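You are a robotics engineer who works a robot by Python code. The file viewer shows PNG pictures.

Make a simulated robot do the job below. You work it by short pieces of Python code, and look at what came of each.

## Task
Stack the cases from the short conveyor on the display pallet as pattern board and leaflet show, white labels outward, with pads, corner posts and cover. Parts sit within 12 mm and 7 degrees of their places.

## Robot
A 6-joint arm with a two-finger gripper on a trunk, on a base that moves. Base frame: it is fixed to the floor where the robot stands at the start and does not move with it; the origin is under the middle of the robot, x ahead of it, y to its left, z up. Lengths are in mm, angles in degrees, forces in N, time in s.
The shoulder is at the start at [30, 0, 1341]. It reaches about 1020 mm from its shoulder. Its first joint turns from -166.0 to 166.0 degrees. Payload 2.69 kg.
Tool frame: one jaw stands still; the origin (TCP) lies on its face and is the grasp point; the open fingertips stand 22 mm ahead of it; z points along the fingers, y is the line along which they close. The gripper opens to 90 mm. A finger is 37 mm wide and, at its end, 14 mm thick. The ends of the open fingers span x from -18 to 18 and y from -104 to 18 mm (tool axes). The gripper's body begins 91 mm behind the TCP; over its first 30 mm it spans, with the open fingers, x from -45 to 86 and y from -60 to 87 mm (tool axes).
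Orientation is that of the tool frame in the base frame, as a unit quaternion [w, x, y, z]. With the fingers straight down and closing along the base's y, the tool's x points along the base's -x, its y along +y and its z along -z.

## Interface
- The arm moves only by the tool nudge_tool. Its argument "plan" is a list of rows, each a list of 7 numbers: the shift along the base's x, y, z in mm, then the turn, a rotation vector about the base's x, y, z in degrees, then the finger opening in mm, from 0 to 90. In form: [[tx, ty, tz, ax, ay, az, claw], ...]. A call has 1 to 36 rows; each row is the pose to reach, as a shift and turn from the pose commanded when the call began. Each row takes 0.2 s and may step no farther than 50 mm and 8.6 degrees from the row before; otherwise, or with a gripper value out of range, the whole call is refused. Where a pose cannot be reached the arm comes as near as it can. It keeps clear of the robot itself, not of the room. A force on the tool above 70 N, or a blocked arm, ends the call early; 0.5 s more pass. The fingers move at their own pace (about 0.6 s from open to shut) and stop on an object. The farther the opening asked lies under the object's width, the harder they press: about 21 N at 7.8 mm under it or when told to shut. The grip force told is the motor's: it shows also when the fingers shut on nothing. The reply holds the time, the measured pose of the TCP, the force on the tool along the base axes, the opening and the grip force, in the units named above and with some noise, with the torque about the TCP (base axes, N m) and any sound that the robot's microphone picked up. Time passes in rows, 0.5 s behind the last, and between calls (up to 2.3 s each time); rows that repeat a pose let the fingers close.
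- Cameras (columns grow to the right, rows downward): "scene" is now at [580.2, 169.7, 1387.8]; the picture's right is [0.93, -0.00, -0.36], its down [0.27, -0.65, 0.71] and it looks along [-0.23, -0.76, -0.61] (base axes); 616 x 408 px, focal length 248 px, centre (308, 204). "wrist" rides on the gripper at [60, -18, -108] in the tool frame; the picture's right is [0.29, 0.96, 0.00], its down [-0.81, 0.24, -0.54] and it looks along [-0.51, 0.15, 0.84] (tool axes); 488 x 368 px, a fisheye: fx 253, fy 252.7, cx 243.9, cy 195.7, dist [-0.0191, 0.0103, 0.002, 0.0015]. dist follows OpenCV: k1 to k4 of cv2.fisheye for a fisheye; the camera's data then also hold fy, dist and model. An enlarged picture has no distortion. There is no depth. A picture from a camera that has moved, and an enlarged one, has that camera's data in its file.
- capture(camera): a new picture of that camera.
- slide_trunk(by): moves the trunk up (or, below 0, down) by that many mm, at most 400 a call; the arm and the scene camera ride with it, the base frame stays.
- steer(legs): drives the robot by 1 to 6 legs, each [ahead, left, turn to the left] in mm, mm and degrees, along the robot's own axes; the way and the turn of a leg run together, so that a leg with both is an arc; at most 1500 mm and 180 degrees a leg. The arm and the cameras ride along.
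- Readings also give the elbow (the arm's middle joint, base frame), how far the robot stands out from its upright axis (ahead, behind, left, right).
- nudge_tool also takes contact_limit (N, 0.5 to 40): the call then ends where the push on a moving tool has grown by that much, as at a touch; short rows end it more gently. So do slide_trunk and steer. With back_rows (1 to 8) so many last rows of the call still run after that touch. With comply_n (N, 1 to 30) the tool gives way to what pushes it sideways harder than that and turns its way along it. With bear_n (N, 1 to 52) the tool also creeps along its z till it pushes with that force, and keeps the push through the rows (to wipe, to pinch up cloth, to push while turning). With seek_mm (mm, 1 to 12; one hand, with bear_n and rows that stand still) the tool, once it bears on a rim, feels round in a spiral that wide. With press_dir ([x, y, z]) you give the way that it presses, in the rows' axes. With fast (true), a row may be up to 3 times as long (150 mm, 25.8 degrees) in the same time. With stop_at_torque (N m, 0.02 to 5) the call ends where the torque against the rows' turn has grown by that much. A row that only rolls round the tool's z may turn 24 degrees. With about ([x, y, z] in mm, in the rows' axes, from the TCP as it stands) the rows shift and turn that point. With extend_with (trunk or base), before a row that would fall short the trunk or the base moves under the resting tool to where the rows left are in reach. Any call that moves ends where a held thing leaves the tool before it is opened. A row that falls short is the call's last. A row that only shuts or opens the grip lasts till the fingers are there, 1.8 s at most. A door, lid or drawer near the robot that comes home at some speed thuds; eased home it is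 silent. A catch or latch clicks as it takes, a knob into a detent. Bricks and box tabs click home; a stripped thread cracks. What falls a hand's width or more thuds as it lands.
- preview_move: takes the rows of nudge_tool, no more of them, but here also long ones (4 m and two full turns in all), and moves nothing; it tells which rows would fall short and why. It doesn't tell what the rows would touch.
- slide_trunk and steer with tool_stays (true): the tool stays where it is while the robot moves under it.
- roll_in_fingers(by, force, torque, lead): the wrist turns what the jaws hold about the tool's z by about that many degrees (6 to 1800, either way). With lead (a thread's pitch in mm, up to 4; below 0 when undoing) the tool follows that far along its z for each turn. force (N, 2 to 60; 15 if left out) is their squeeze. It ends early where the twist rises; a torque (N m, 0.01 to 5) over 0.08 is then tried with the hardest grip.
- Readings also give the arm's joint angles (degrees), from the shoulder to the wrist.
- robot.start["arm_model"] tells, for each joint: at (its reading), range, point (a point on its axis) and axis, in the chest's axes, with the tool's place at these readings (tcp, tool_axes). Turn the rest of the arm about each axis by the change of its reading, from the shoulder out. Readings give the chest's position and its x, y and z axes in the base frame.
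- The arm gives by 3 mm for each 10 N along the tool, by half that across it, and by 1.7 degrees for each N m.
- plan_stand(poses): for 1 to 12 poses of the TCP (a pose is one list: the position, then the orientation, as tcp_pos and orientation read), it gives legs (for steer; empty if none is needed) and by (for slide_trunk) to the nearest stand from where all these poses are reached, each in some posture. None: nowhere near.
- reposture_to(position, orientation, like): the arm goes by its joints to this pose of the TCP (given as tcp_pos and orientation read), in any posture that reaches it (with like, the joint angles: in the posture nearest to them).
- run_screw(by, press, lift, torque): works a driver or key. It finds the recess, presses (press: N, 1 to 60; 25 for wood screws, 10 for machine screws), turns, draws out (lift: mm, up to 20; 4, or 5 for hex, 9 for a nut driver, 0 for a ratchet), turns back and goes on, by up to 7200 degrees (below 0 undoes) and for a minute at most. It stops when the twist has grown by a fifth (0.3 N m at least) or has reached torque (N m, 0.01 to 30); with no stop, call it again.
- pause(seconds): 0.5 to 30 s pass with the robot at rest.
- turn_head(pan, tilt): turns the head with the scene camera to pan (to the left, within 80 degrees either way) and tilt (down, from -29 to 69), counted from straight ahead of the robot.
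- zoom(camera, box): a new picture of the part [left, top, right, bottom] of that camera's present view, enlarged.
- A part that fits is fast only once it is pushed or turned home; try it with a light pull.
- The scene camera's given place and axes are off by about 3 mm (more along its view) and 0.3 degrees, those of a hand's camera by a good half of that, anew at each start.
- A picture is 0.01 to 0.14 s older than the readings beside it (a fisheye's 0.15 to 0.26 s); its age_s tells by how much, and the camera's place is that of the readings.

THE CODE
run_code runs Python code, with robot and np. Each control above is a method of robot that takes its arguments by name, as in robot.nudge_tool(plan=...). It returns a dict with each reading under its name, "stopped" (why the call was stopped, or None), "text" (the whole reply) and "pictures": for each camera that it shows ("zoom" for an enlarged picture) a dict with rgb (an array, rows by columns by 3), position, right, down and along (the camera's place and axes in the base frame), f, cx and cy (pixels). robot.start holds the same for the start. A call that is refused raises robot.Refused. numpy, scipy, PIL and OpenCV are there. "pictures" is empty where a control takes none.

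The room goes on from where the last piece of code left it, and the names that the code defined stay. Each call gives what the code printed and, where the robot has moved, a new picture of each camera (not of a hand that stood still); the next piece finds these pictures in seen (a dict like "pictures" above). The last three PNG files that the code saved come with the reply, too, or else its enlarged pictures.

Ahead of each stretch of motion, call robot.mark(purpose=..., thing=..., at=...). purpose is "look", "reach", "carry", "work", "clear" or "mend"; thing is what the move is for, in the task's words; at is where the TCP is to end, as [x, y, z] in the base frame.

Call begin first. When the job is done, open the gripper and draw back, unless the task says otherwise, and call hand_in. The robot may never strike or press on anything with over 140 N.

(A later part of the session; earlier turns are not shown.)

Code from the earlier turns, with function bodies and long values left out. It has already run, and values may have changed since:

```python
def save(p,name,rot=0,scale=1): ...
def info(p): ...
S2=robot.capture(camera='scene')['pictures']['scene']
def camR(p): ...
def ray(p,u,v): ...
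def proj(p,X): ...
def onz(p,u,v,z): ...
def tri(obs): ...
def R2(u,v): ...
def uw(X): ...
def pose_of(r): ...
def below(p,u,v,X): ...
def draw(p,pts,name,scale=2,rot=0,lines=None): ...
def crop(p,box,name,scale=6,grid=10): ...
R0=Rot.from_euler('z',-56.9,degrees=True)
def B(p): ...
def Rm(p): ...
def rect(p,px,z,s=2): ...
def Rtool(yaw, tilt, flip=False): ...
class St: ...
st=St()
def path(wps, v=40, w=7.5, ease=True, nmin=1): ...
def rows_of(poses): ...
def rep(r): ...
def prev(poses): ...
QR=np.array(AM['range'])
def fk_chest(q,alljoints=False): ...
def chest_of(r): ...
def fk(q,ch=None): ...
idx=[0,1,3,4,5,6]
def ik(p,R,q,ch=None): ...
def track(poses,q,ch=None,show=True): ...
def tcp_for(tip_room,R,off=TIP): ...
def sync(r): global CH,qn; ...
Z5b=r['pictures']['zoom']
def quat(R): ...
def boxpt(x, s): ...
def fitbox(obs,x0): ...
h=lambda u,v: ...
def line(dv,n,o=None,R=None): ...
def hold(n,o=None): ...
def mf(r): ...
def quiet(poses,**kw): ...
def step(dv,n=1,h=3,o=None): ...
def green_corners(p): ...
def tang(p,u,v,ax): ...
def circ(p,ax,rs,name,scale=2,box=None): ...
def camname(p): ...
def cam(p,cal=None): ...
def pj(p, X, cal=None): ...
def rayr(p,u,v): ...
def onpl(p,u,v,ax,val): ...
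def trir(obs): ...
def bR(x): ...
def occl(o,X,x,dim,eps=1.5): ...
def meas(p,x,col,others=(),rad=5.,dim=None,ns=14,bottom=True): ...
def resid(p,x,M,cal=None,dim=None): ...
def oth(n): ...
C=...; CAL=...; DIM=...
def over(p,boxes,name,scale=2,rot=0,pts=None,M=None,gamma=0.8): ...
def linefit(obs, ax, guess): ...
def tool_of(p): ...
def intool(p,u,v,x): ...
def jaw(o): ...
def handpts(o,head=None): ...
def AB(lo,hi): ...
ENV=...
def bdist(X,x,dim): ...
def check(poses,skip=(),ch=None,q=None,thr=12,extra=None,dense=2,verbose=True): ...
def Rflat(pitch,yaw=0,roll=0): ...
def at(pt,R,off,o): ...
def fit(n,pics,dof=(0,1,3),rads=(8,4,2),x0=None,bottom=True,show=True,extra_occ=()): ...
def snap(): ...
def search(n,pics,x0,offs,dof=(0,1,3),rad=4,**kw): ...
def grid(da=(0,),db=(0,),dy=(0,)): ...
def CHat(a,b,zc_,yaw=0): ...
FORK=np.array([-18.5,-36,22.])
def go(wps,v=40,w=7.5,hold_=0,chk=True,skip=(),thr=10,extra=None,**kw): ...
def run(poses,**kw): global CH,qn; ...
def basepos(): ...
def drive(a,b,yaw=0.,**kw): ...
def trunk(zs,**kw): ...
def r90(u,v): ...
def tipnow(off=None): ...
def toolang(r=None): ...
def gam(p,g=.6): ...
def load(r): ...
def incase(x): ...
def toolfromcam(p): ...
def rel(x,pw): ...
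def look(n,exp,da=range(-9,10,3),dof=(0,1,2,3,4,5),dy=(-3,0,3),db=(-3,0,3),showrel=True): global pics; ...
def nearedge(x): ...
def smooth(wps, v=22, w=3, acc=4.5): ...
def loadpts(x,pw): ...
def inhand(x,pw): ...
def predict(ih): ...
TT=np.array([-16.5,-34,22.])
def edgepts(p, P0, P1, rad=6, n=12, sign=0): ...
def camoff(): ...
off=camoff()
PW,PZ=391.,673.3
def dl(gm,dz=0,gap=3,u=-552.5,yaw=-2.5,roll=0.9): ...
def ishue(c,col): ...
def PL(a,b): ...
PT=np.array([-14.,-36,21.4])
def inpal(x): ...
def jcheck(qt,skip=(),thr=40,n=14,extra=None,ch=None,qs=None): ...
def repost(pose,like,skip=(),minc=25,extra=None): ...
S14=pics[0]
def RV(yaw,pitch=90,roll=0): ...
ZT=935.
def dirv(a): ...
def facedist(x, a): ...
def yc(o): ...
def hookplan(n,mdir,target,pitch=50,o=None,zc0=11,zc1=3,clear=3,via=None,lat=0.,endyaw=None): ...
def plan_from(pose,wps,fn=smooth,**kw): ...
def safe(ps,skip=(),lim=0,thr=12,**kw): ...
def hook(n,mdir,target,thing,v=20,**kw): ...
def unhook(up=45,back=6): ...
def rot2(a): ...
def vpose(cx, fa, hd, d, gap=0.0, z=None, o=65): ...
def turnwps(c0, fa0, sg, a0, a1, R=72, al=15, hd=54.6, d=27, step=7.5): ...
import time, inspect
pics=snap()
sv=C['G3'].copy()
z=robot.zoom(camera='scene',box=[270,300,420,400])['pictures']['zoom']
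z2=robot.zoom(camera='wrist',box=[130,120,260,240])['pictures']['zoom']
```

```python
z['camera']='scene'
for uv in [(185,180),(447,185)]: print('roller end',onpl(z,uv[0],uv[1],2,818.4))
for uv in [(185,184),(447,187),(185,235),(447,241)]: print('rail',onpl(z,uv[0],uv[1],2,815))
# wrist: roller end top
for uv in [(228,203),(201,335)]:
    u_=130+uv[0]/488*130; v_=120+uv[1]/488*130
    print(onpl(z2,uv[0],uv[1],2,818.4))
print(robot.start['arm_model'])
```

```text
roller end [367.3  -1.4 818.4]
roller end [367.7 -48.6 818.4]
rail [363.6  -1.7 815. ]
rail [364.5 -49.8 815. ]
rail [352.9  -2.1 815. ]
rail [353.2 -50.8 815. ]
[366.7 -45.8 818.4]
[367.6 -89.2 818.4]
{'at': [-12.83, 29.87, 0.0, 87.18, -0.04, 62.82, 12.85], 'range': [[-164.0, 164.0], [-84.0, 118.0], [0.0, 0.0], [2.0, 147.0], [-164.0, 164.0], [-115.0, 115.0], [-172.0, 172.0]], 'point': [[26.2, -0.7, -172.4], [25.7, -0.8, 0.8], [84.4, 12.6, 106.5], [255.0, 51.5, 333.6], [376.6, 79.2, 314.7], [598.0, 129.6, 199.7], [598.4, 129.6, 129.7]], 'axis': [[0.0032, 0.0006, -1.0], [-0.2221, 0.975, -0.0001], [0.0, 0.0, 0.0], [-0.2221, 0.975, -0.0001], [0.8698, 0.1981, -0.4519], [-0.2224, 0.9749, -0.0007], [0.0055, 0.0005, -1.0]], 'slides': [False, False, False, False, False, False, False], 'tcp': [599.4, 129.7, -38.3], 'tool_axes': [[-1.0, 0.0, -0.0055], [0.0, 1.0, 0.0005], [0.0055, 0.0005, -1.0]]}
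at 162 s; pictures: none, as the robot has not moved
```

```python
def ispic(v): return isinstance(v,dict) and 'rgb' in v
L=[]
for k,v in list(globals().items()):
    if ispic(v): L.append((k,v))
    elif isinstance(v,(list,tuple)) and len(v) and ispic(v[0]): L+= [(f'{k}[{i}]',x) for i,x in enumerate(v) if ispic(x)]
    elif isinstance(v,dict):
        for kk,x in v.items():
            if ispic(x): L.append((f'{k}[{kk!r}]',x))
L+=[('start '+k,x) for k,x in robot.start['pictures'].items()]
for k,p in L:
    print(k,p['rgb'].shape[:2],Rm(p['position']).round(),Rm(p['along']).round(2),round(p['f']))
save(robot.start['pictures']['scene'],'a.png',scale=2); save(robot.start['pictures']['wrist'],'b.png',scale=2)
```

```text
seen['scene'] (408, 616) [504.   9. 984.] [-0.2 -0.  -1. ] 248
seen['wrist'] (368, 488) [ 385.   63. 1021.] [ 0.2 -0.5 -0.8] 253
p (408, 616) [ 509.  -68. 1367.] [-0.  -0.2 -1. ] 698
z (408, 616) [504.   9. 984.] [-0.2 -0.  -1. ] 1012
S0 (408, 616) [ 175.  579. 1388.] [ 0.5 -0.6 -0.6] 248
S1 (408, 616) [ 211.  645. 1394.] [ 0.8 -0.1 -0.6] 248
W0 (368, 488) [ 203.  521. 1404.] [ 0.1  0.5 -0.8] 253
S2 (408, 616) [  77.  642. 1399.] [-0.6 -0.1 -0.8] 248
S3 (408, 616) [ 151.  561. 1398.] [ 0.3 -0.8 -0.6] 248
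Z3a (408, 616) [ 151.  561. 1398.] [ 0.3 -0.8 -0.6] 723
Z3b (408, 616) [ 151.  561. 1398.] [ 0.3 -0.8 -0.6] 733
Z3c (408, 616) [ 151.  561. 1398.] [ 0.3 -0.8 -0.6] 1124
ZW (488, 488) [ 204.  521. 1405.] [ 0.1  0.5 -0.8] 248
Z3d (408, 616) [ 151.  561. 1398.] [ 0.3 -0.8 -0.6] 778
S4 (408, 616) [ 608.  229. 1368.] [-0.  -0.2 -1. ] 248
W4 (368, 488) [ 548.  111. 1404.] [ 0.5  0.1 -0.8] 253
Z4a (408, 616) [ 608.  229. 1368.] [-0.  -0.2 -1. ] 810
Z4b (408, 616) [ 608.  229. 1368.] [-0.  -0.2 -1. ] 405
ZW4 (488, 488) [ 548.  111. 1404.] [ 0.5  0.1 -0.8] 263
Z4c (408, 616) [ 608.  229. 1368.] [-0.  -0.2 -1. ] 538
ZW4b (488, 488) [ 548.  111. 1404.] [ 0.5  0.1 -0.8] 378
ZW4c (488, 488) [ 548.  111. 1404.] [ 0.5  0.1 -0.8] 586
S5 (408, 616) [ 509.  -68. 1367.] [-0.  -0.2 -1. ] 248
W5 (368, 488) [ 449. -185. 1404.] [ 0.5  0.1 -0.8] 253
ZW5 (488, 488) [ 449. -185. 1404.] [ 0.5  0.1 -0.8] 225
Z5a (408, 616) [ 509.  -68. 1367.] [-0.  -0.2 -1. ] 698
Z5b (408, 616) [ 509.  -68. 1367.] [-0.  -0.2 -1. ] 684
Z5c (408, 616) [ 509.  -68. 1367.] [-0.  -0.2 -1. ] 880
S6 (408, 616) [ 383. -166. 1191.] [ 0.7  0.  -0.7] 248
W6 (368, 488) [ 282. -109. 1116.] [ 0.8 -0.5 -0.4] 253
ZW6 (488, 488) [ 282. -109. 1116.] [ 0.8 -0.5 -0.4] 333
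ZW7 (488, 488) [ 309. -113. 1003.] [ 0.8 -0.5 -0.3] 272
Wc[60] (368, 488) [ 308. -112.  996.] [ 0.8 -0.5 -0.4] 253
Wc[56] (368, 488) [ 308. -112.  996.] [ 0.8 -0.5 -0.4] 253
Wc[52] (368, 488) [ 308. -112.  996.] [ 0.8 -0.5 -0.4] 253
Wc[48] (368, 488) [ 306. -113.  996.] [ 0.8 -0.5 -0.4] 253
Wc[44] (368, 488) [ 307. -113.  997.] [ 0.8 -0.5 -0.4] 253
Sc[60] (408, 616) [ 408. -170. 1071.] [ 0.7  0.  -0.7] 248
Sc[56] (408, 616) [ 408. -170. 1071.] [ 0.7  0.  -0.7] 248
Sc[52] (408, 616) [ 407. -170. 1071.] [ 0.7  0.  -0.7] 248
Sc[48] (408, 616) [ 407. -170. 1071.] [ 0.7  0.  -0.7] 248
Sc[44] (408, 616) [ 408. -170. 1071.] [ 0.7  0.  -0.7] 248
Sa (408, 616) [ 407. -171. 1072.] [ 0.7  0.  -0.7] 248
Sb (408, 616) [ 400. -169. 1071.] [ 0.7  0.  -0.7] 248
ZW8 (488, 488) [ 301. -112.  995.] [ 0.8 -0.5 -0.3] 768
ZW9 (488, 488) [ 301. -112.  995.] [ 0.8 -0.5 -0.3] 297
PICS[0] (408, 616) [ 175.  579. 1388.] [ 0.5 -0.6 -0.6] 248
PICS[1] (408, 616) [ 211.  645. 1394.] [ 0.8 -0.1 -0.6] 248
PICS[2] (408, 616) [ 151.  561. 1398.] [ 0.3 -0.8 -0.6] 248
PICS[3] (408, 616) [ 608.  229. 1368.] [-0.  -0.2 -1. ] 248
PICS[4] (408, 616) [ 509.  -68. 1367.] [-0.  -0.2 -1. ] 248
PICS[5] (408, 616) [ 383. -166. 1191.] [ 0.7  0.  -0.7] 248
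PICS[6] (368, 488) [ 203.  521. 1404.] [ 0.1  0.5 -0.8] 253
PICS[7] (368, 488) [ 548.  111. 1404.] [ 0.5  0.1 -0.8] 253
PICS[8] (368, 488) [ 449. -185. 1404.] [ 0.5  0.1 -0.8] 253
PICS[9] (368, 488) [ 282. -109. 1116.] [ 0.8 -0.5 -0.4] 253
PICS[10] (488, 488) [ 204.  521. 1405.] [ 0.1  0.5 -0.8] 248
PICS[11] (408, 616) [ 151.  561. 1398.] [ 0.3 -0.8 -0.6] 778
PICS[12] (408, 616) [ 151.  561. 1398.] [ 0.3 -0.8 -0.6] 723
PICS[13] (408, 616) [ 151.  561. 1398.] [ 0.3 -0.8 -0.6] 733
PICS[14] (408, 616) [ 608.  229. 1368.] [-0.  -0.2 -1. ] 810
PICS[15] (408, 616) [ 608.  229. 1368.] [-0.  -0.2 -1. ] 405
PICS[16] (408, 616) [ 608.  229. 1368.] [-0.  -0.2 -1. ] 538
PICS[17] (488, 488) [ 548.  111. 1404.] [ 0.5  0.1 -0.8] 263
PICS[18] (488, 488) [ 548.  111. 1404.] [ 0.5  0.1 -0.8] 378
PICS[19] (488, 488) [ 548.  111. 1404.] [ 0.5  0.1 -0.8] 586
PICS[20] (488, 488) [ 449. -185. 1404.] [ 0.5  0.1 -0.8] 225
PICS[21] (408, 616) [ 509.  -68. 1367.] [-0.  -0.2 -1. ] 698
PICS[22] (408, 616) [ 509.  -68. 1367.] [-0.  -0.2 -1. ] 880
PICS[23] (488, 488) [ 282. -109. 1116.] [ 0.8 -0.5 -0.4] 333
pics[0] (408, 616) [504.   9. 984.] [-0.2 -0.  -1. ] 248
pics[1] (368, 488) [ 385.   63. 1021.] [ 0.2 -0.5 -0.8] 253
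S10 (408, 616) [ 180.  -77. 1048.] [ 0.7 -0.2 -0.7] 248
W10 (368, 488) [ 111. -194. 1031.] [ 1.   0.2 -0.2] 253
Z10 (408, 616) [ 180.  -77. 1048.] [ 0.7 -0.2 -0.7] 464
ZW10 (488, 488) [ 111. -194. 1031.] [ 1.   0.2 -0.2] 229
S11 (408, 616) [214. -23. 790.] [ 1.  -0.2 -0. ] 248
W11 (368, 488) [ 173. -140.  729.] [0.8 0.1 0.5] 253
Z11 (408, 616) [214. -23. 790.] [ 1.  -0.2 -0. ] 937
Za (408, 616) [210. -24. 809.] [ 1.  -0.2 -0. ] 1091
Zb (488, 488) [ 231. -145.  701.] [0.7 0.2 0.7] 534
Zc (488, 488) [ 170. -138.  745.] [0.8 0.1 0.5] 665
S12 (408, 616) [ 278. -417.  654.] [ 0.9 -0.2  0.4] 248
W12 (368, 488) [ 260. -533.  582.] [0.6 0.1 0.8] 253
Zp (408, 616) [ 278. -417.  654.] [ 0.9 -0.2  0.4] 486
Zq (408, 616) [ 479. -428.  775.] [ 1.  -0.1 -0.2] 1265
S13 (408, 616) [ 479. -428.  775.] [ 1.  -0.1 -0.2] 248
Zr (408, 616) [ 479. -428.  775.] [ 1.  -0.1 -0.2] 1065
S14 (408, 616) [ 231. -373.  931.] [ 0.9 -0.1 -0.4] 248
Z14 (408, 616) [ 231. -373.  931.] [ 0.9 -0.1 -0.4] 351
Zs (488, 488) [ 385.   63. 1021.] [ 0.2 -0.5 -0.8] 345
Sx (408, 616) [504.   9. 984.] [-0.2 -0.  -1. ] 248
Wx (368, 488) [ 385.   63. 1021.] [ 0.2 -0.5 -0.8] 253
z2 (488, 488) [ 385.   63. 1021.] [ 0.2 -0.5 -0.8] 858
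start scene (408, 616) [ 175.  579. 1388.] [ 0.5 -0.6 -0.6] 248
start wrist (368, 488) [ 203.  521. 1404.] [ 0.1  0.5 -0.8] 253
at 162 s; pictures: a.png, b.png
```

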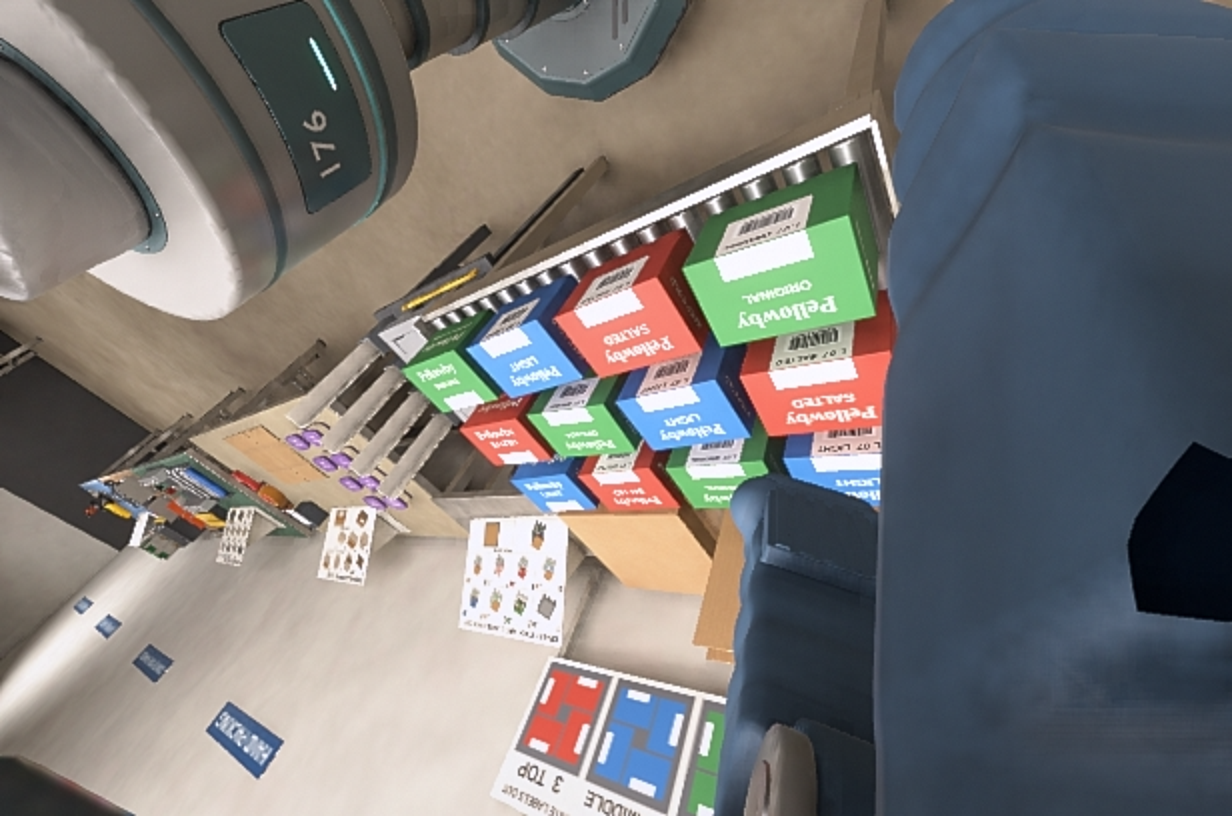

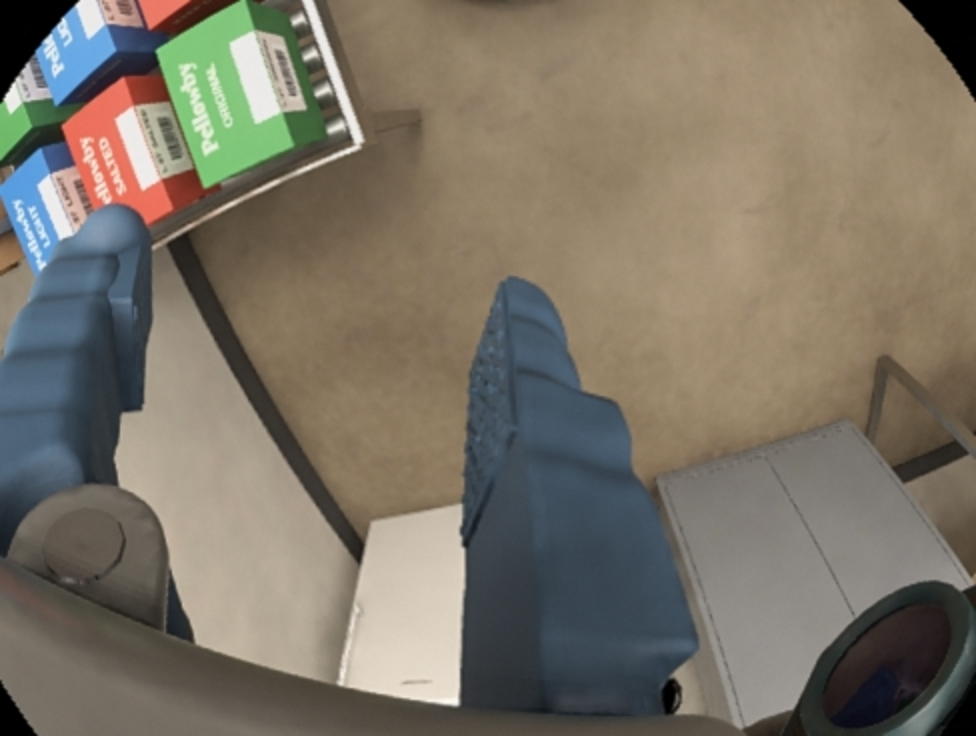

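```python
pts=[[w,u,0] for w in(-600,-700,-800) for u in range(-600,601,100)]
over(S2,[],'a.png',pts=pts)
for w in(-600,-700): print(w,(pj(S2,np.array([[w,u,0] for u in(-400,-200,0,200,400)],float))*2).round())
```

```text
-600 [[446. 678.]
 [493. 638.]
 [541. 598.]
 [589. 558.]
 [638. 517.]]
-700 [[437. 649.]
 [482. 611.]
 [528. 572.]
 [575. 533.]
 [622. 493.]]
at 162 s; pictures: a.png
```

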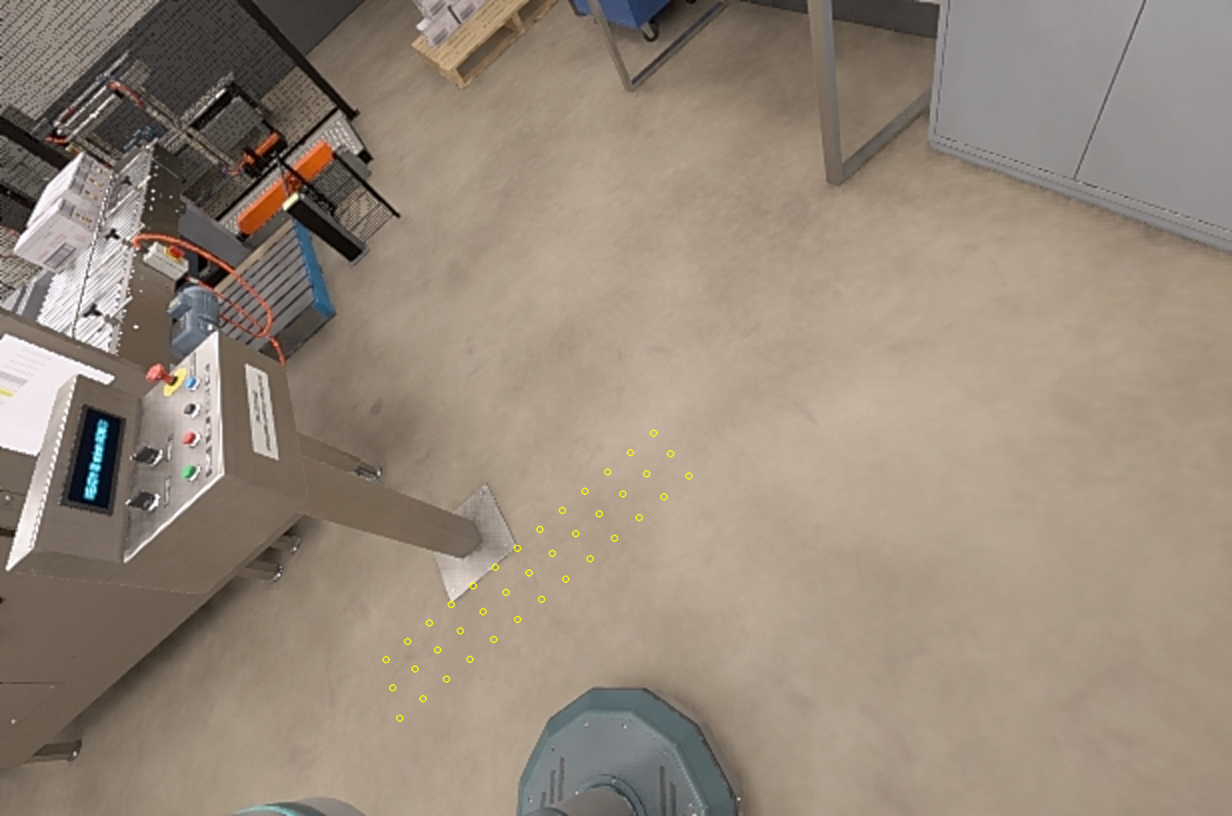

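```python
for uv in [(485,486),(517,548),(452,601),(478,535),(462,555)]: print(uv,onpl(S2,*h(*uv),2,0).round())
c=onpl(S2,*h(462,555),2,0)
for z_ in(600,700,750,800,850,900): print(z_,(pj(S2,np.array([[c[0],c[1],z_]]))*2).round())
for z_ in(750,800,850,900,950): print(z_,[onpl(S2,*h(*uv),2,z_).round()[:2] for uv in [(285,365),(308,513),(218,333),(223,478)]])
```

```text
(485, 486) [-1098.   -10.     0.]
(517, 548) [-800.   -0.    0.]
(452, 601) [-806. -292.    0.]
(478, 535) [-947. -111.    0.]
(462, 555) [-925. -197.    0.]
600 [[305. 509.]]
700 [[267. 498.]]
750 [[246. 491.]]
800 [[224. 485.]]
850 [[199. 478.]]
900 [[173. 470.]]
750 [array([-1252.,   -31.]), array([-723.,  -35.]), array([-1711.,  -274.]), array([-1037.,  -270.])]
800 [array([-1149.,    21.]), array([-661.,   17.]), array([-1572.,  -203.]), array([-951., -199.])]
850 [array([-1046.,    73.]), array([-599.,   70.]), array([-1434.,  -132.]), array([-865., -129.])]
900 [array([-943.,  125.]), array([-537.,  122.]), array([-1295.,   -61.]), array([-778.,  -58.])]
950 [array([-840.,  177.]), array([-476.,  174.]), array([-1157.,    10.]), array([-692.,   12.])]
at 162 s; pictures: none, as the robot has not moved
```

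```python
C['G3'][:2]=[370.5,77.0]
ENV['panel']=(np.array([-930.,-150,930,0,0,0]),np.array([540.,340,340]))
p0=Rm(st.p)
via=[(B(p0+[4,-7,0]),st.R,65),(B(p0+[6,-16,25]),st.R,65),(B(p0+[12,-16,75]),st.R,65),(B([470,230,1010]),Rflat(68,-40),60)]
app,mv=hookplan('G1',180,[382,409],via=via)
pa=smooth(app,v=40,w=7,acc=7); pm=plan_from(pa[-1],mv,v=20,w=4,acc=6)
print([Rm(p[0]).round(1) for p in pa[:5]])
check(pa,thr=25); check(pa+pm,skip=('G1','G3'),thr=25)
```

```text
[array([407.1,   1.9, 914. ]), array([409.8,  -4.5, 915.9]), array([410.7, -10.2, 934.5]), array([413.7, -11.7, 962.1]), array([417.1, -10.8, 989. ])]
rows 23 ikerr 0.0 jmargin 13 minJ5 40 maxdq 9 qend [-56.   7.   0. 121. -54.  40.  94.] near {'G1': (0.1, 'fix', 22), 'R4': (15.4, 'mov', 22), 'G3': (1.1, 'mov', 0)}
rows 30 ikerr 0.0 jmargin 13 minJ5 40 maxdq 9 qend [-62.   3.   0. 127. -56.  42. 100.] near {'R4': (15.4, 'mov', 22)}
at 162 s; pictures: none, as the robot has not moved
```

```python
robot.mark(purpose='clear',thing='green case at the rail',at=list(map(float,pa[4][0])))
k=4
r=quiet(pa[:k+1])
pics=snap(); x=fit('G3',pics,dof=(0,1,2,3,4,5),rads=(6,3,2)); print(x)
assert abs(x[2]-876.7)<4 and abs(x[0]-370.5)<4
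C['G3'][[2,4,5]]=[876.7,0,0]
robot.mark(purpose='reach',thing='green case',at=list(map(float,pa[-1][0])))
r=quiet(pa[k+1:])
pics=snap()
for n in ['G1','R1','R4']: fit(n,pics,rads=(6,3,2))
over(pics[0],[(C[k],DIM) for k in C],'a.png')
over(pics[1],[(C[k],DIM) for k in C],'b.png')
```

```text
tcp [417.2 -12.  989.6] cmd [417.1 -10.8 989. ] F [-0.1 -0.1 -0.1] T [ 14. -33.  10.] o 64.5 g 0.0 
G3 [369.4  77.1 875.8 -87.3  -0.1   0.3] n [54, 18] med 0.13 inl 1.0
[369.4  77.1 875.8 -87.3  -0.1   0.3]
tcp [498.7 443.5 955.5] cmd [498.4 442.6 954.2] F [0.  0.9 5.2] T [-469.   -5.  -20.] o 65.3 g 1.5 
G1 [435.  411.6 876.7  -1.8   0.    0. ] n [33, 19] med 0.32 inl 0.98
R1 [440.4 216.4 876.7   5.5   0.    0. ] n [5] med 0.04 inl 1.0
R4 [592.3 412.7 876.7  -0.5   0.    0. ] n [73, 5] med 0.14 inl 0.96
at 168 s; pictures: scene, wrist, a.png, b.png
```

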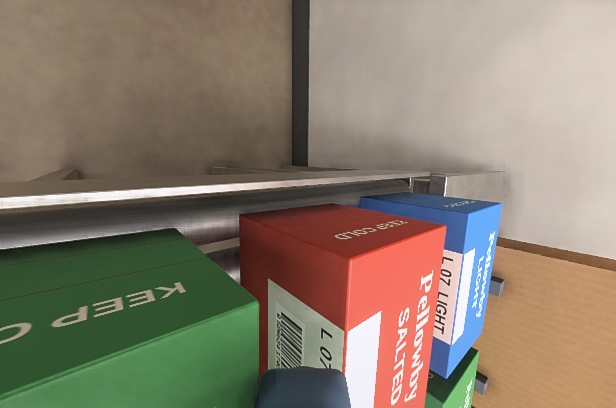

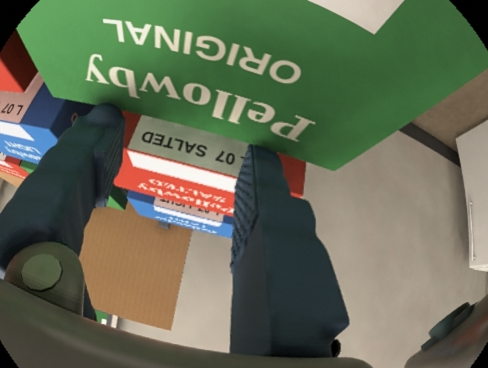

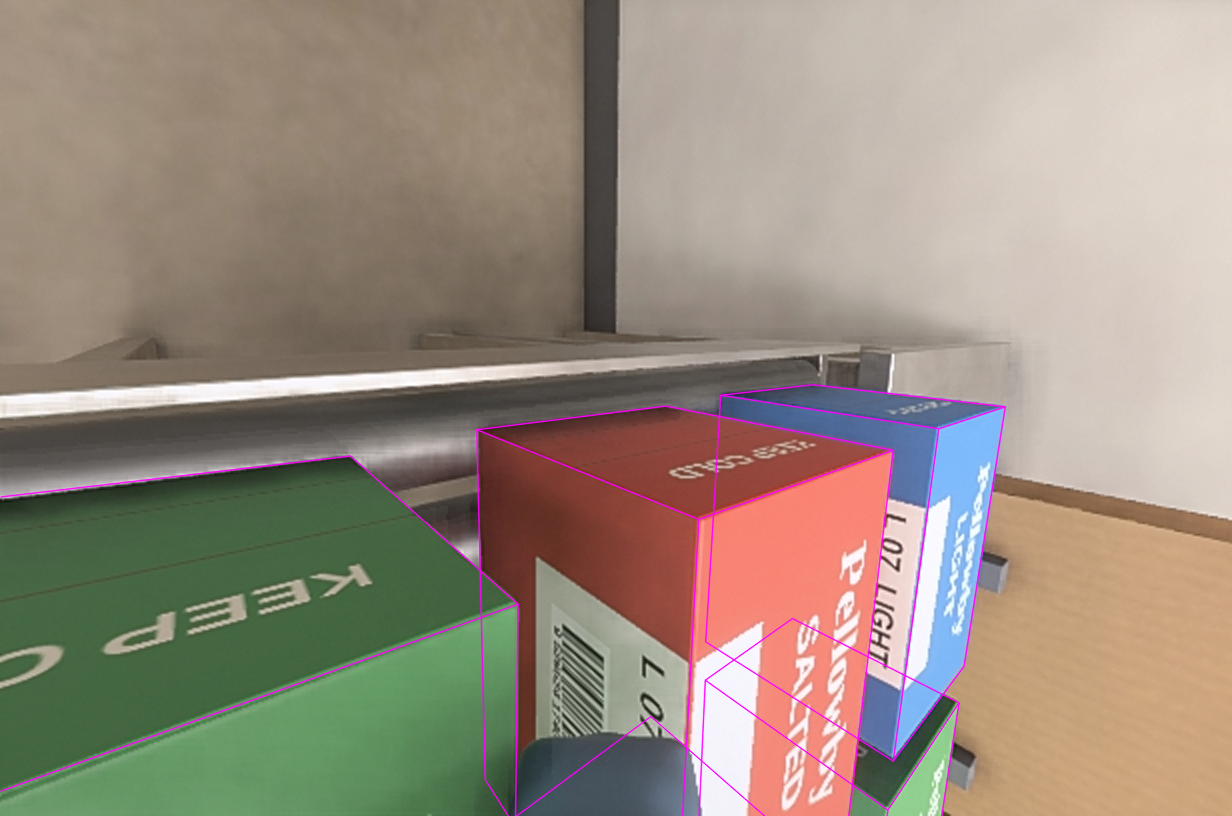

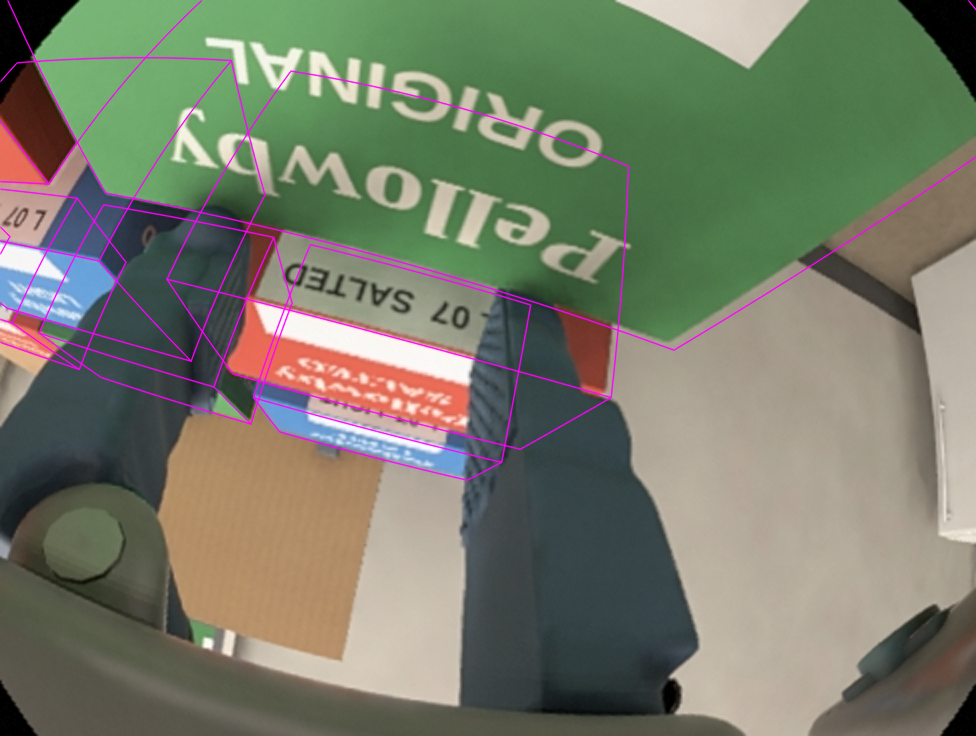

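```python
C['R1']=np.array([436.4,217.3,876.7,2.9,0,0])
Tr,Rr=tool_of(pics[1]); print(Tr,camoff())
x=C['G1']
E=np.array([Rr.T@(x[:3]+bR(x)@(np.array(s)*DIM/2)-Tr) for s in [(1,1,1),(1,-1,1)]]); print(E,DIM)
z2=robot.zoom(camera='wrist',box=[60,70,180,190])['pictures']['zoom']; save(z2,'a.png')
print(ZT, yc(65), yc(55))
```

```text
[496.9 442.1 955.2] [ 1.5  0.4 -0.9]
[[  16.1   50.1   12.4]
 [  22.1 -114.3    9. ]] [109.  164.5 116.5]
935.0 -32.699618785203825 -27.362164336487247
at 168 s; pictures: a.png
```

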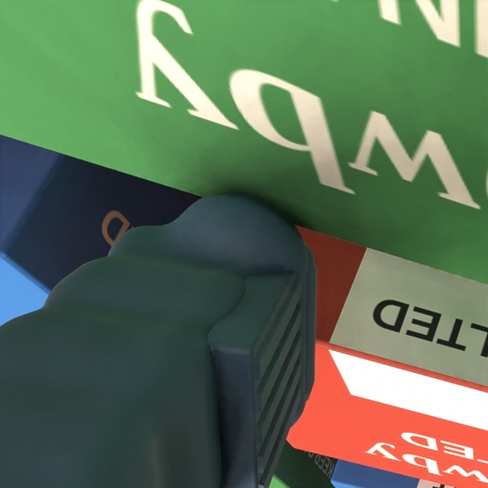

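```python
app,mv=hookplan('G1',180,[383,409],zc0=5,zc1=3,clear=5)
wp=[(st.p+B([5,0,0.5]),st.R,65),app[-1]]+mv
pm=smooth(wp,v=18,w=4,acc=5)
print([Rm(p[0]).round(1) for p in pm])
safe(pm,skip=('G1',))
robot.mark(purpose='work',thing='slide the green case to the rail',at=list(map(float,pm[-1][0]))); r=quiet(pm)
x=look('G1',[383,409,876.7,0,0,0],dof=(0,1,3),da=range(-12,25,4),db=range(-9,10,3),showrel=False)
over(pics[0],[(C[k],DIM) for k in ['G1','R1']],'a.png',scale=1)
```

```text
[array([501.3, 442.6, 954.6]), array([504.2, 442.4, 950.8]), array([499.3, 442.4, 948.7]), array([480.4, 442.3, 948.1]), array([464.6, 442.2, 948.1]), array([453.7, 442.1, 948.1]), array([447.2, 442. , 948.1]), array([445. , 442. , 948.1])]
rows 8 ikerr 0.0 jmargin 20 minJ5 39 maxdq 2 qend [-62.   3.   0. 127. -56.  42. 100.] near {'R4': (9.9, 'mov', 1)}
tcp [447.2 443.6 951.9] cmd [445.  442.  948.1] F [6.6 1.  8.5] T [ 11. -19.  40.] o 64.4 g 0.2 
G1 [382.8 409.2 876.7   1.5   0.    0. ] n [28, 24] med 0.19 inl 0.98
at 170 s; pictures: scene, wrist, a.png
```

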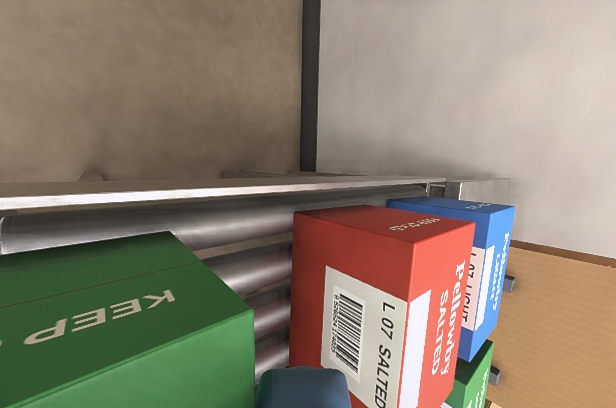

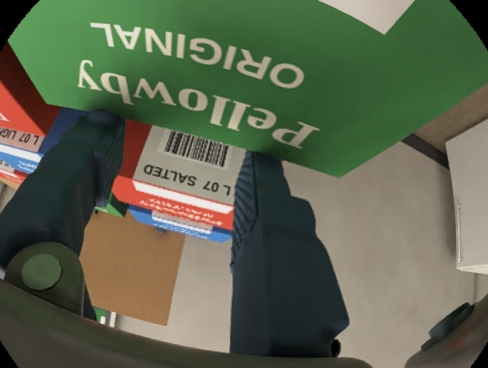

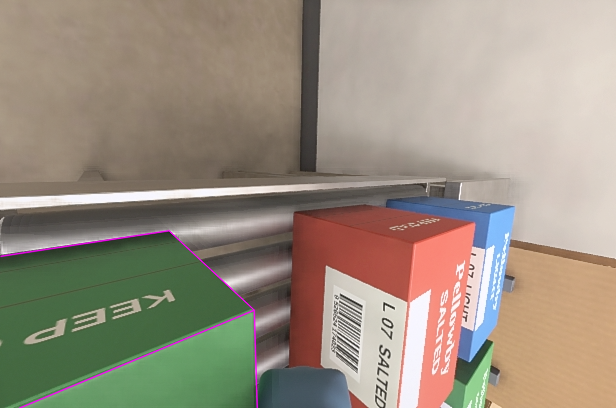

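```python
print(TT,PT,FORK,off,PW,PZ)
def keyposes(ups,uds,zs=675):
    K={}
    for u in ups:
        K[f'in{u}']=at([270,u,808],Rflat(0),TT,65); K[f'pk{u}']=at([340,u,822],Rflat(-25),TT,65)
    for u,wp in uds:
        K[f'dl{u}']=at([372,u,zs-5],Rflat(-24),TT,65); K[f'dl0{u}']=at([388,u,zs-5],Rflat(0),TT,65); K[f'rt{u}']=at([300,u,zs-5],Rflat(0),TT,65); K[f'ps{u}']=at([wp,u,zs+90],Rflat(12,6),PT,65)
    return K
def standtest(a,b,K,zc_=937):
    ch=CHat(a,b,zc_); out=[]
    for k,(p,R,o) in K.items():
        d=Rm(p)-[a,b,0]; az=-np.degrees(np.arctan2(d[1],d[0]-238))
        q,e=ik(p,R,np.array([az,60,0,110,-az*.9,-80,0.]),ch)
        m=np.minimum(q-QR[:,0],QR[:,1]-q)[idx]
        out.append(f"{k}:{'X' if e>1 else ''}{m.min():.0f}/J{idx[m.argmin()]}/{q[5]:.0f}/e{q[3]:.0f}")
    print((a,b),' '.join(out))
K=keyposes([77,409],[(-411,545),(-439,431)])
for a,b in [(-375,-60),(-375,-120),(-340,-100),(-400,-100),(-375,-180)]: standtest(a,b,K)
```

```text
[-16.5 -34.   22. ] [-14.  -36.   21.4] [-18.5 -36.   22. ] [1.7 2.9 2.3] 391.0 673.3
(-375, -60) in77:20/J3/-88/e127 pk77:9/J5/-106/e104 in409:43/J5/-72/e84 pk409:29/J5/-86/e58 dl-411:20/J5/-95/e66 dl0-411:41/J1/-73/e83 rt-411:32/J5/-83/e98 ps-411:43/J1/-41/e54 dl-439:22/J5/-93/e61 dl0-439:40/J1/-72/e79 rt-439:34/J5/-81/e94 ps-439:54/J1/-53/e80
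(-375, -120) in77:25/J3/-84/e122 pk77:12/J5/-103/e99 in409:45/J5/-70/e71 pk409:27/J1/-79/e37 dl-411:16/J5/-99/e73 dl0-411:38/J5/-77/e90 rt-411:28/J5/-87/e104 ps-411:48/J1/-41/e64 dl-439:18/J5/-97/e70 dl0-439:40/J5/-75/e87 rt-439:30/J5/-85/e101 ps-439:57/J1/-54/e88
(-340, -100) in77:18/J3/-89/e129 pk77:6/J5/-109/e107 in409:42/J5/-73/e80 pk409:28/J5/-87/e55 dl-411:12/J5/-103/e78 dl0-411:35/J5/-80/e94 rt-411:26/J5/-89/e107 ps-411:51/J1/-45/e71 dl-439:14/J5/-101/e74 dl0-439:37/J5/-78/e91 rt-439:28/J5/-87/e104 ps-439:55/J3/-57/e92
(-400, -100) in77:27/J3/-83/e120 pk77:14/J5/-101/e97 in409:47/J5/-68/e71 pk409:27/J1/-77/e37 dl-411:21/J5/-94/e65 dl0-411:41/J1/-72/e83 rt-411:32/J5/-83/e98 ps-411:43/J1/-38/e53 dl-439:23/J5/-92/e62 dl0-439:40/J1/-71/e80 rt-439:34/J5/-81/e95 ps-439:54/J1/-51/e80
(-375, -180) in77:31/J3/-81/e116 pk77:15/J5/-100/e93 in409:42/J1/-67/e53 pk409:X10/J3/-68/e12 dl-411:12/J5/-103/e79 dl0-411:35/J5/-80/e95 rt-411:24/J5/-91/e109 ps-411:50/J1/-42/e71 dl-439:14/J5/-101/e76 dl0-439:37/J5/-78/e93 rt-439:26/J5/-89/e107 ps-439:53/J3/-55/e94
at 170 s; pictures: none, as the robot has not moved
```

```python
ps=smooth(unhook(up=60,back=8),v=35,acc=10)
safe(ps,skip=('G1',))
robot.mark(purpose='clear',thing='green case at the rail',at=list(map(float,ps[-1][0]))); r=quiet(ps)
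pics=snap(); fit('G1',pics,rads=(6,3,2)); fit('R1',pics,rads=(6,3,2))
pre=at([235,77,806],Rflat(0,2.7,1.3),TT,55)
robot.mark(purpose='reach',thing='green case at the rail',at=list(map(float,pre[0])))
r=drive(-375,-80)
qt,e=ik(pre[0],pre[1],np.array([-25,60,0,120,25,-80,0.])); print(qt.round(),e,jcheck(qt,thr=80))
```

```text
rows 6 ikerr 0.0 jmargin 20 minJ5 42 maxdq 3 qend [-61.  -1.   0. 121. -48.  48.  88.] near {}
tcp [ 452.5  440.2 1007.9] cmd [ 453.   442.2 1008.1] F [-0.3  1.2  0.5] T [14.  3. 30.] o 64.6 g 0.1 
G1 [382.  409.7 876.7   0.6   0.    0. ] n [35, 12] med 0.17 inl 1.0
R1 [436.  216.2 876.7   2.3   0.    0. ] n [2, 16] med 0.07 inl 0.9
base [-375.9  -84.8   -0.5] tcp [ -10.2  250.4 1007.7] F [-0.1  0.1  0.5] 
[-30.  51.   0. 131.  27. -91.   2.] 5.011569149677315e-13 {'G3': 46}
at 175 s; pictures: scene, wrist
```

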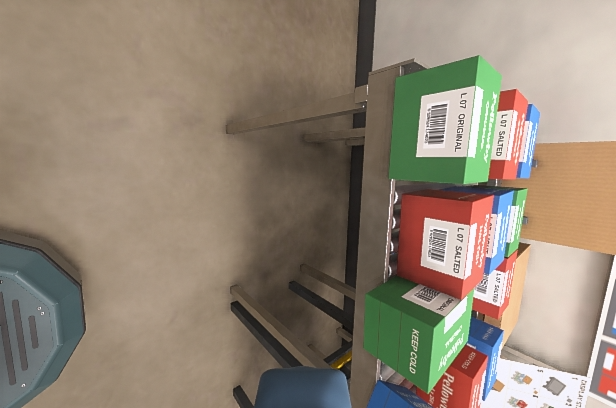

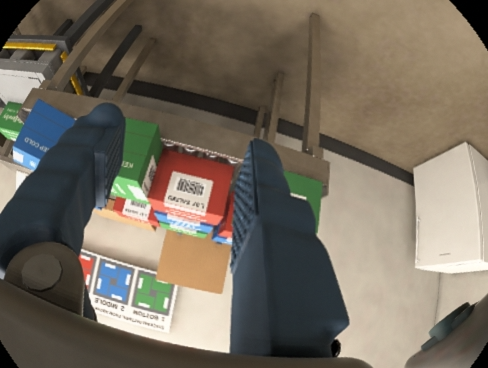

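```python
z=robot.zoom(camera='wrist',box=[0,20,130,150])['pictures']['zoom']; save(z,'a.png',rot=2)
save(S14,'b.png',rot=3,scale=2)
save(Z5b,'c.png',scale=1)
```

```text
at 175 s; pictures: a.png, b.png, c.png
```

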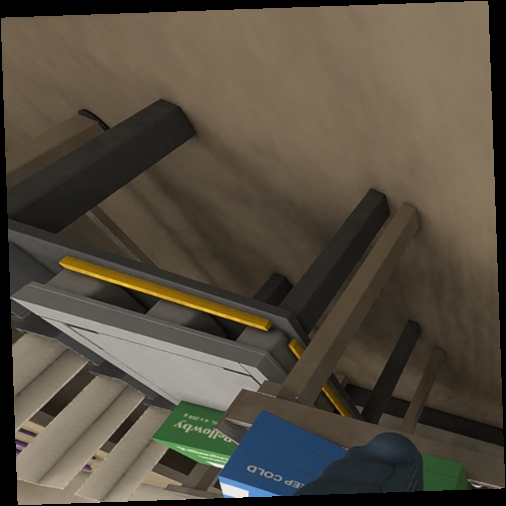

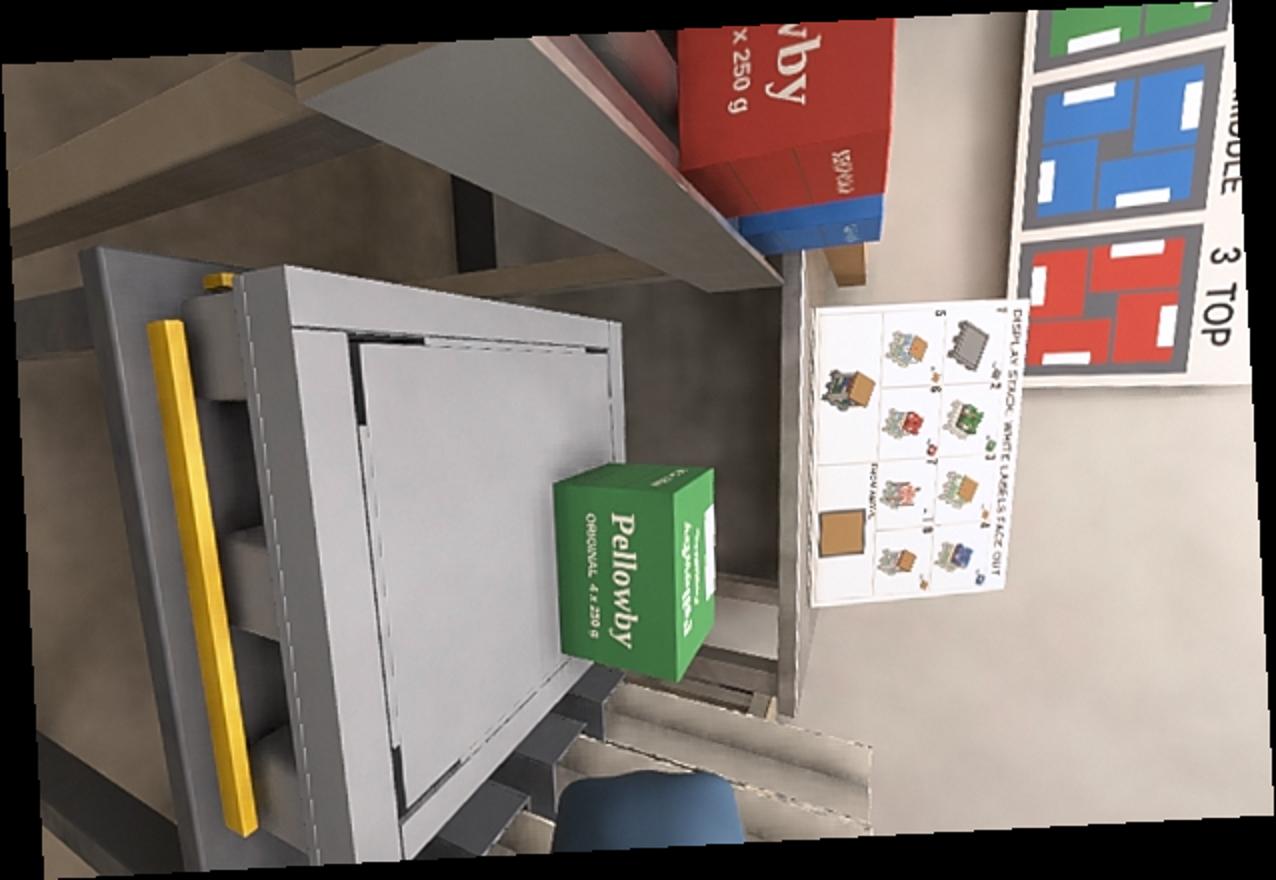

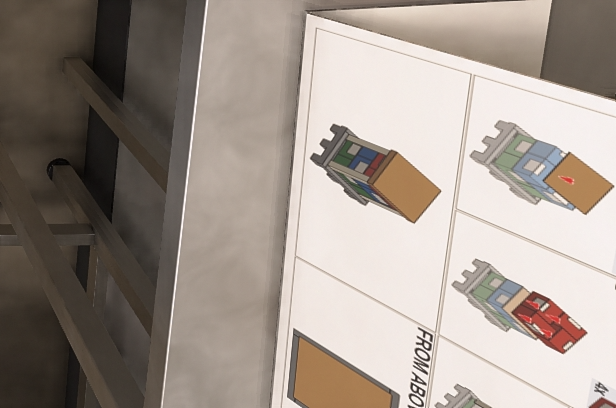

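```python
OL=50
TL=np.array([-17.,yc(OL),22.])
pre=at([245,75.5,808],Rflat(0,2.7,1.3),TL,OL)
r=repost(pre,np.array([-25,60,0,120,25,-80,0.]),minc=20)
x=look('G3',C['G3'],dof=(0,1,3),da=range(-6,7,3))
print(camoff(), toolang(), st.o)
over(pics[0],[(C[k],DIM) for k in ['G3','R1']]+[ENV['conv']],'a.png',scale=2,rot=90)
over(pics[1],[(C[k],DIM) for k in ['G3','R1']]+[ENV['conv']],'b.png',scale=2,rot=180)
```

```text
repost to [-28.  50.   0. 130.  24. -90.   2.] {'G3': 36}
tcp [221.5  98.6 791.7] [-27.9, 49.8, 0.0, 131.3, 24.7, -90.9, 1.8] 
G3 [373.4  77.1 876.7 -86.2   0.    0. ] n [33, 39] med 0.19 inl 0.96
  near edge at mov [-30.5  70.3] at fix [-28.4  68.8] centre [-87.8 -27.  151.6] tool(cam) [220.3  98.9 790. ]
[1.5 0.6 1.6] [2.8 0.3 1.4] 65.0
at 179 s; pictures: scene, wrist, a.png, b.png
```

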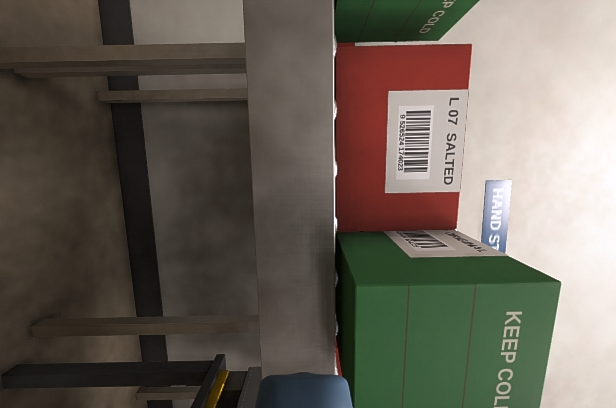

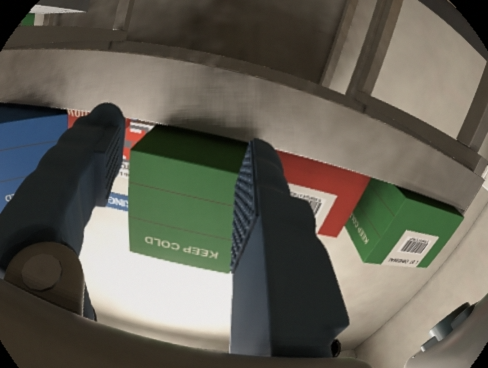

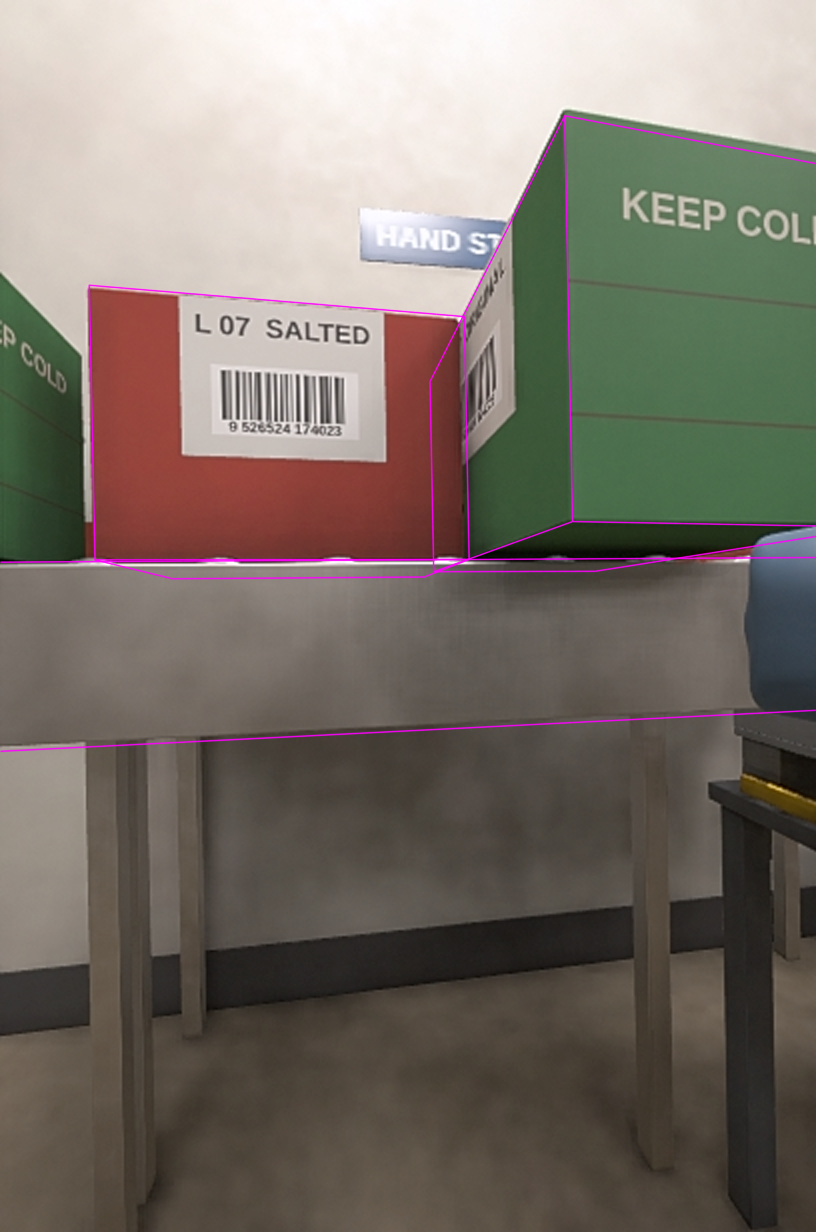

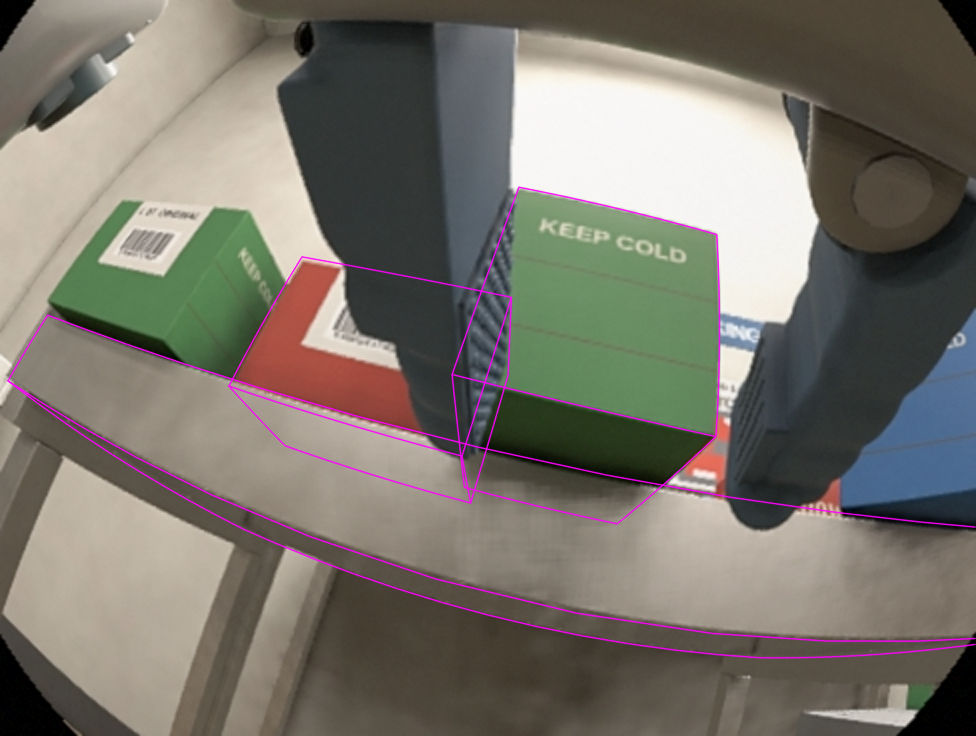

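```python
YW=2.9; Rk=Rflat(0,YW,1.3); t0=Rm(st.p+st.R.apply(TL)); ax=dirv(YW)
t1=t0+ax*(351-t0[0])/ax[0]+dirv(YW+90)*1.0; t1[2]=812
t2=t1.copy(); t2[2]=827
t3=t2-ax*28
pa=smooth([at(t1,Rk,TL,OL)],v=35,acc=10)
pb=plan_from(pa[-1],[at(t2,Rk,TL,OL)],v=8,acc=5)
pc=plan_from(pb[-1],[at(t3,Rk,TL,OL)],v=9,acc=4)
safe(pa+pb+pc,skip=('G3',),lim=-3)
robot.mark(purpose='reach',thing='green case at the rail',at=list(map(float,pa[-1][0]))); r=quiet(pa)
assert np.linalg.norm(r['force'])<4
robot.mark(purpose='carry',thing='green case',at=list(map(float,pc[-1][0]))); r=quiet(pb+pc); print(load(r))
x0=C['G3'].copy(); x0[:3]+=-ax*28+[0,0,5]; x0[5]=3.0
print(bR(x0)@[0,1,0])
x=look('G3',x0)
over(pics[1],[(C[k],DIM) for k in ['G3']]+[ENV['conv']],'b.png',scale=2,rot=180)
```

```text
rows 17 ikerr 0.0 jmargin 17 minJ5 76 maxdq 5 qend [-24.  50.   0. 119.  21. -80.  -2.] near {'conv': (-4.0, 'mov', 8), 'roll': (8.2, 'mov', 6)}
Traceback (most recent call last):
  File "code104", line 8, in <module>
    safe(pa+pb+pc,skip=('G3',),lim=-3)
    ~~~~^^^^^^^^^^^^^^^^^^^^^^^^^^^^^^
  File "code81", line 21, in safe
    if c['err']>1 or c['jm']<1.5 or c['j5']<10 or c['dq']>25 or bad: raise RuntimeError('path check failed')
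                                                                     ^^^^^^^^^^^^^^^^^^^^^^^^^^^^^^^^^^^^^^^
RuntimeError: path check failed
at 179 s; pictures: none, as the robot has not moved
```

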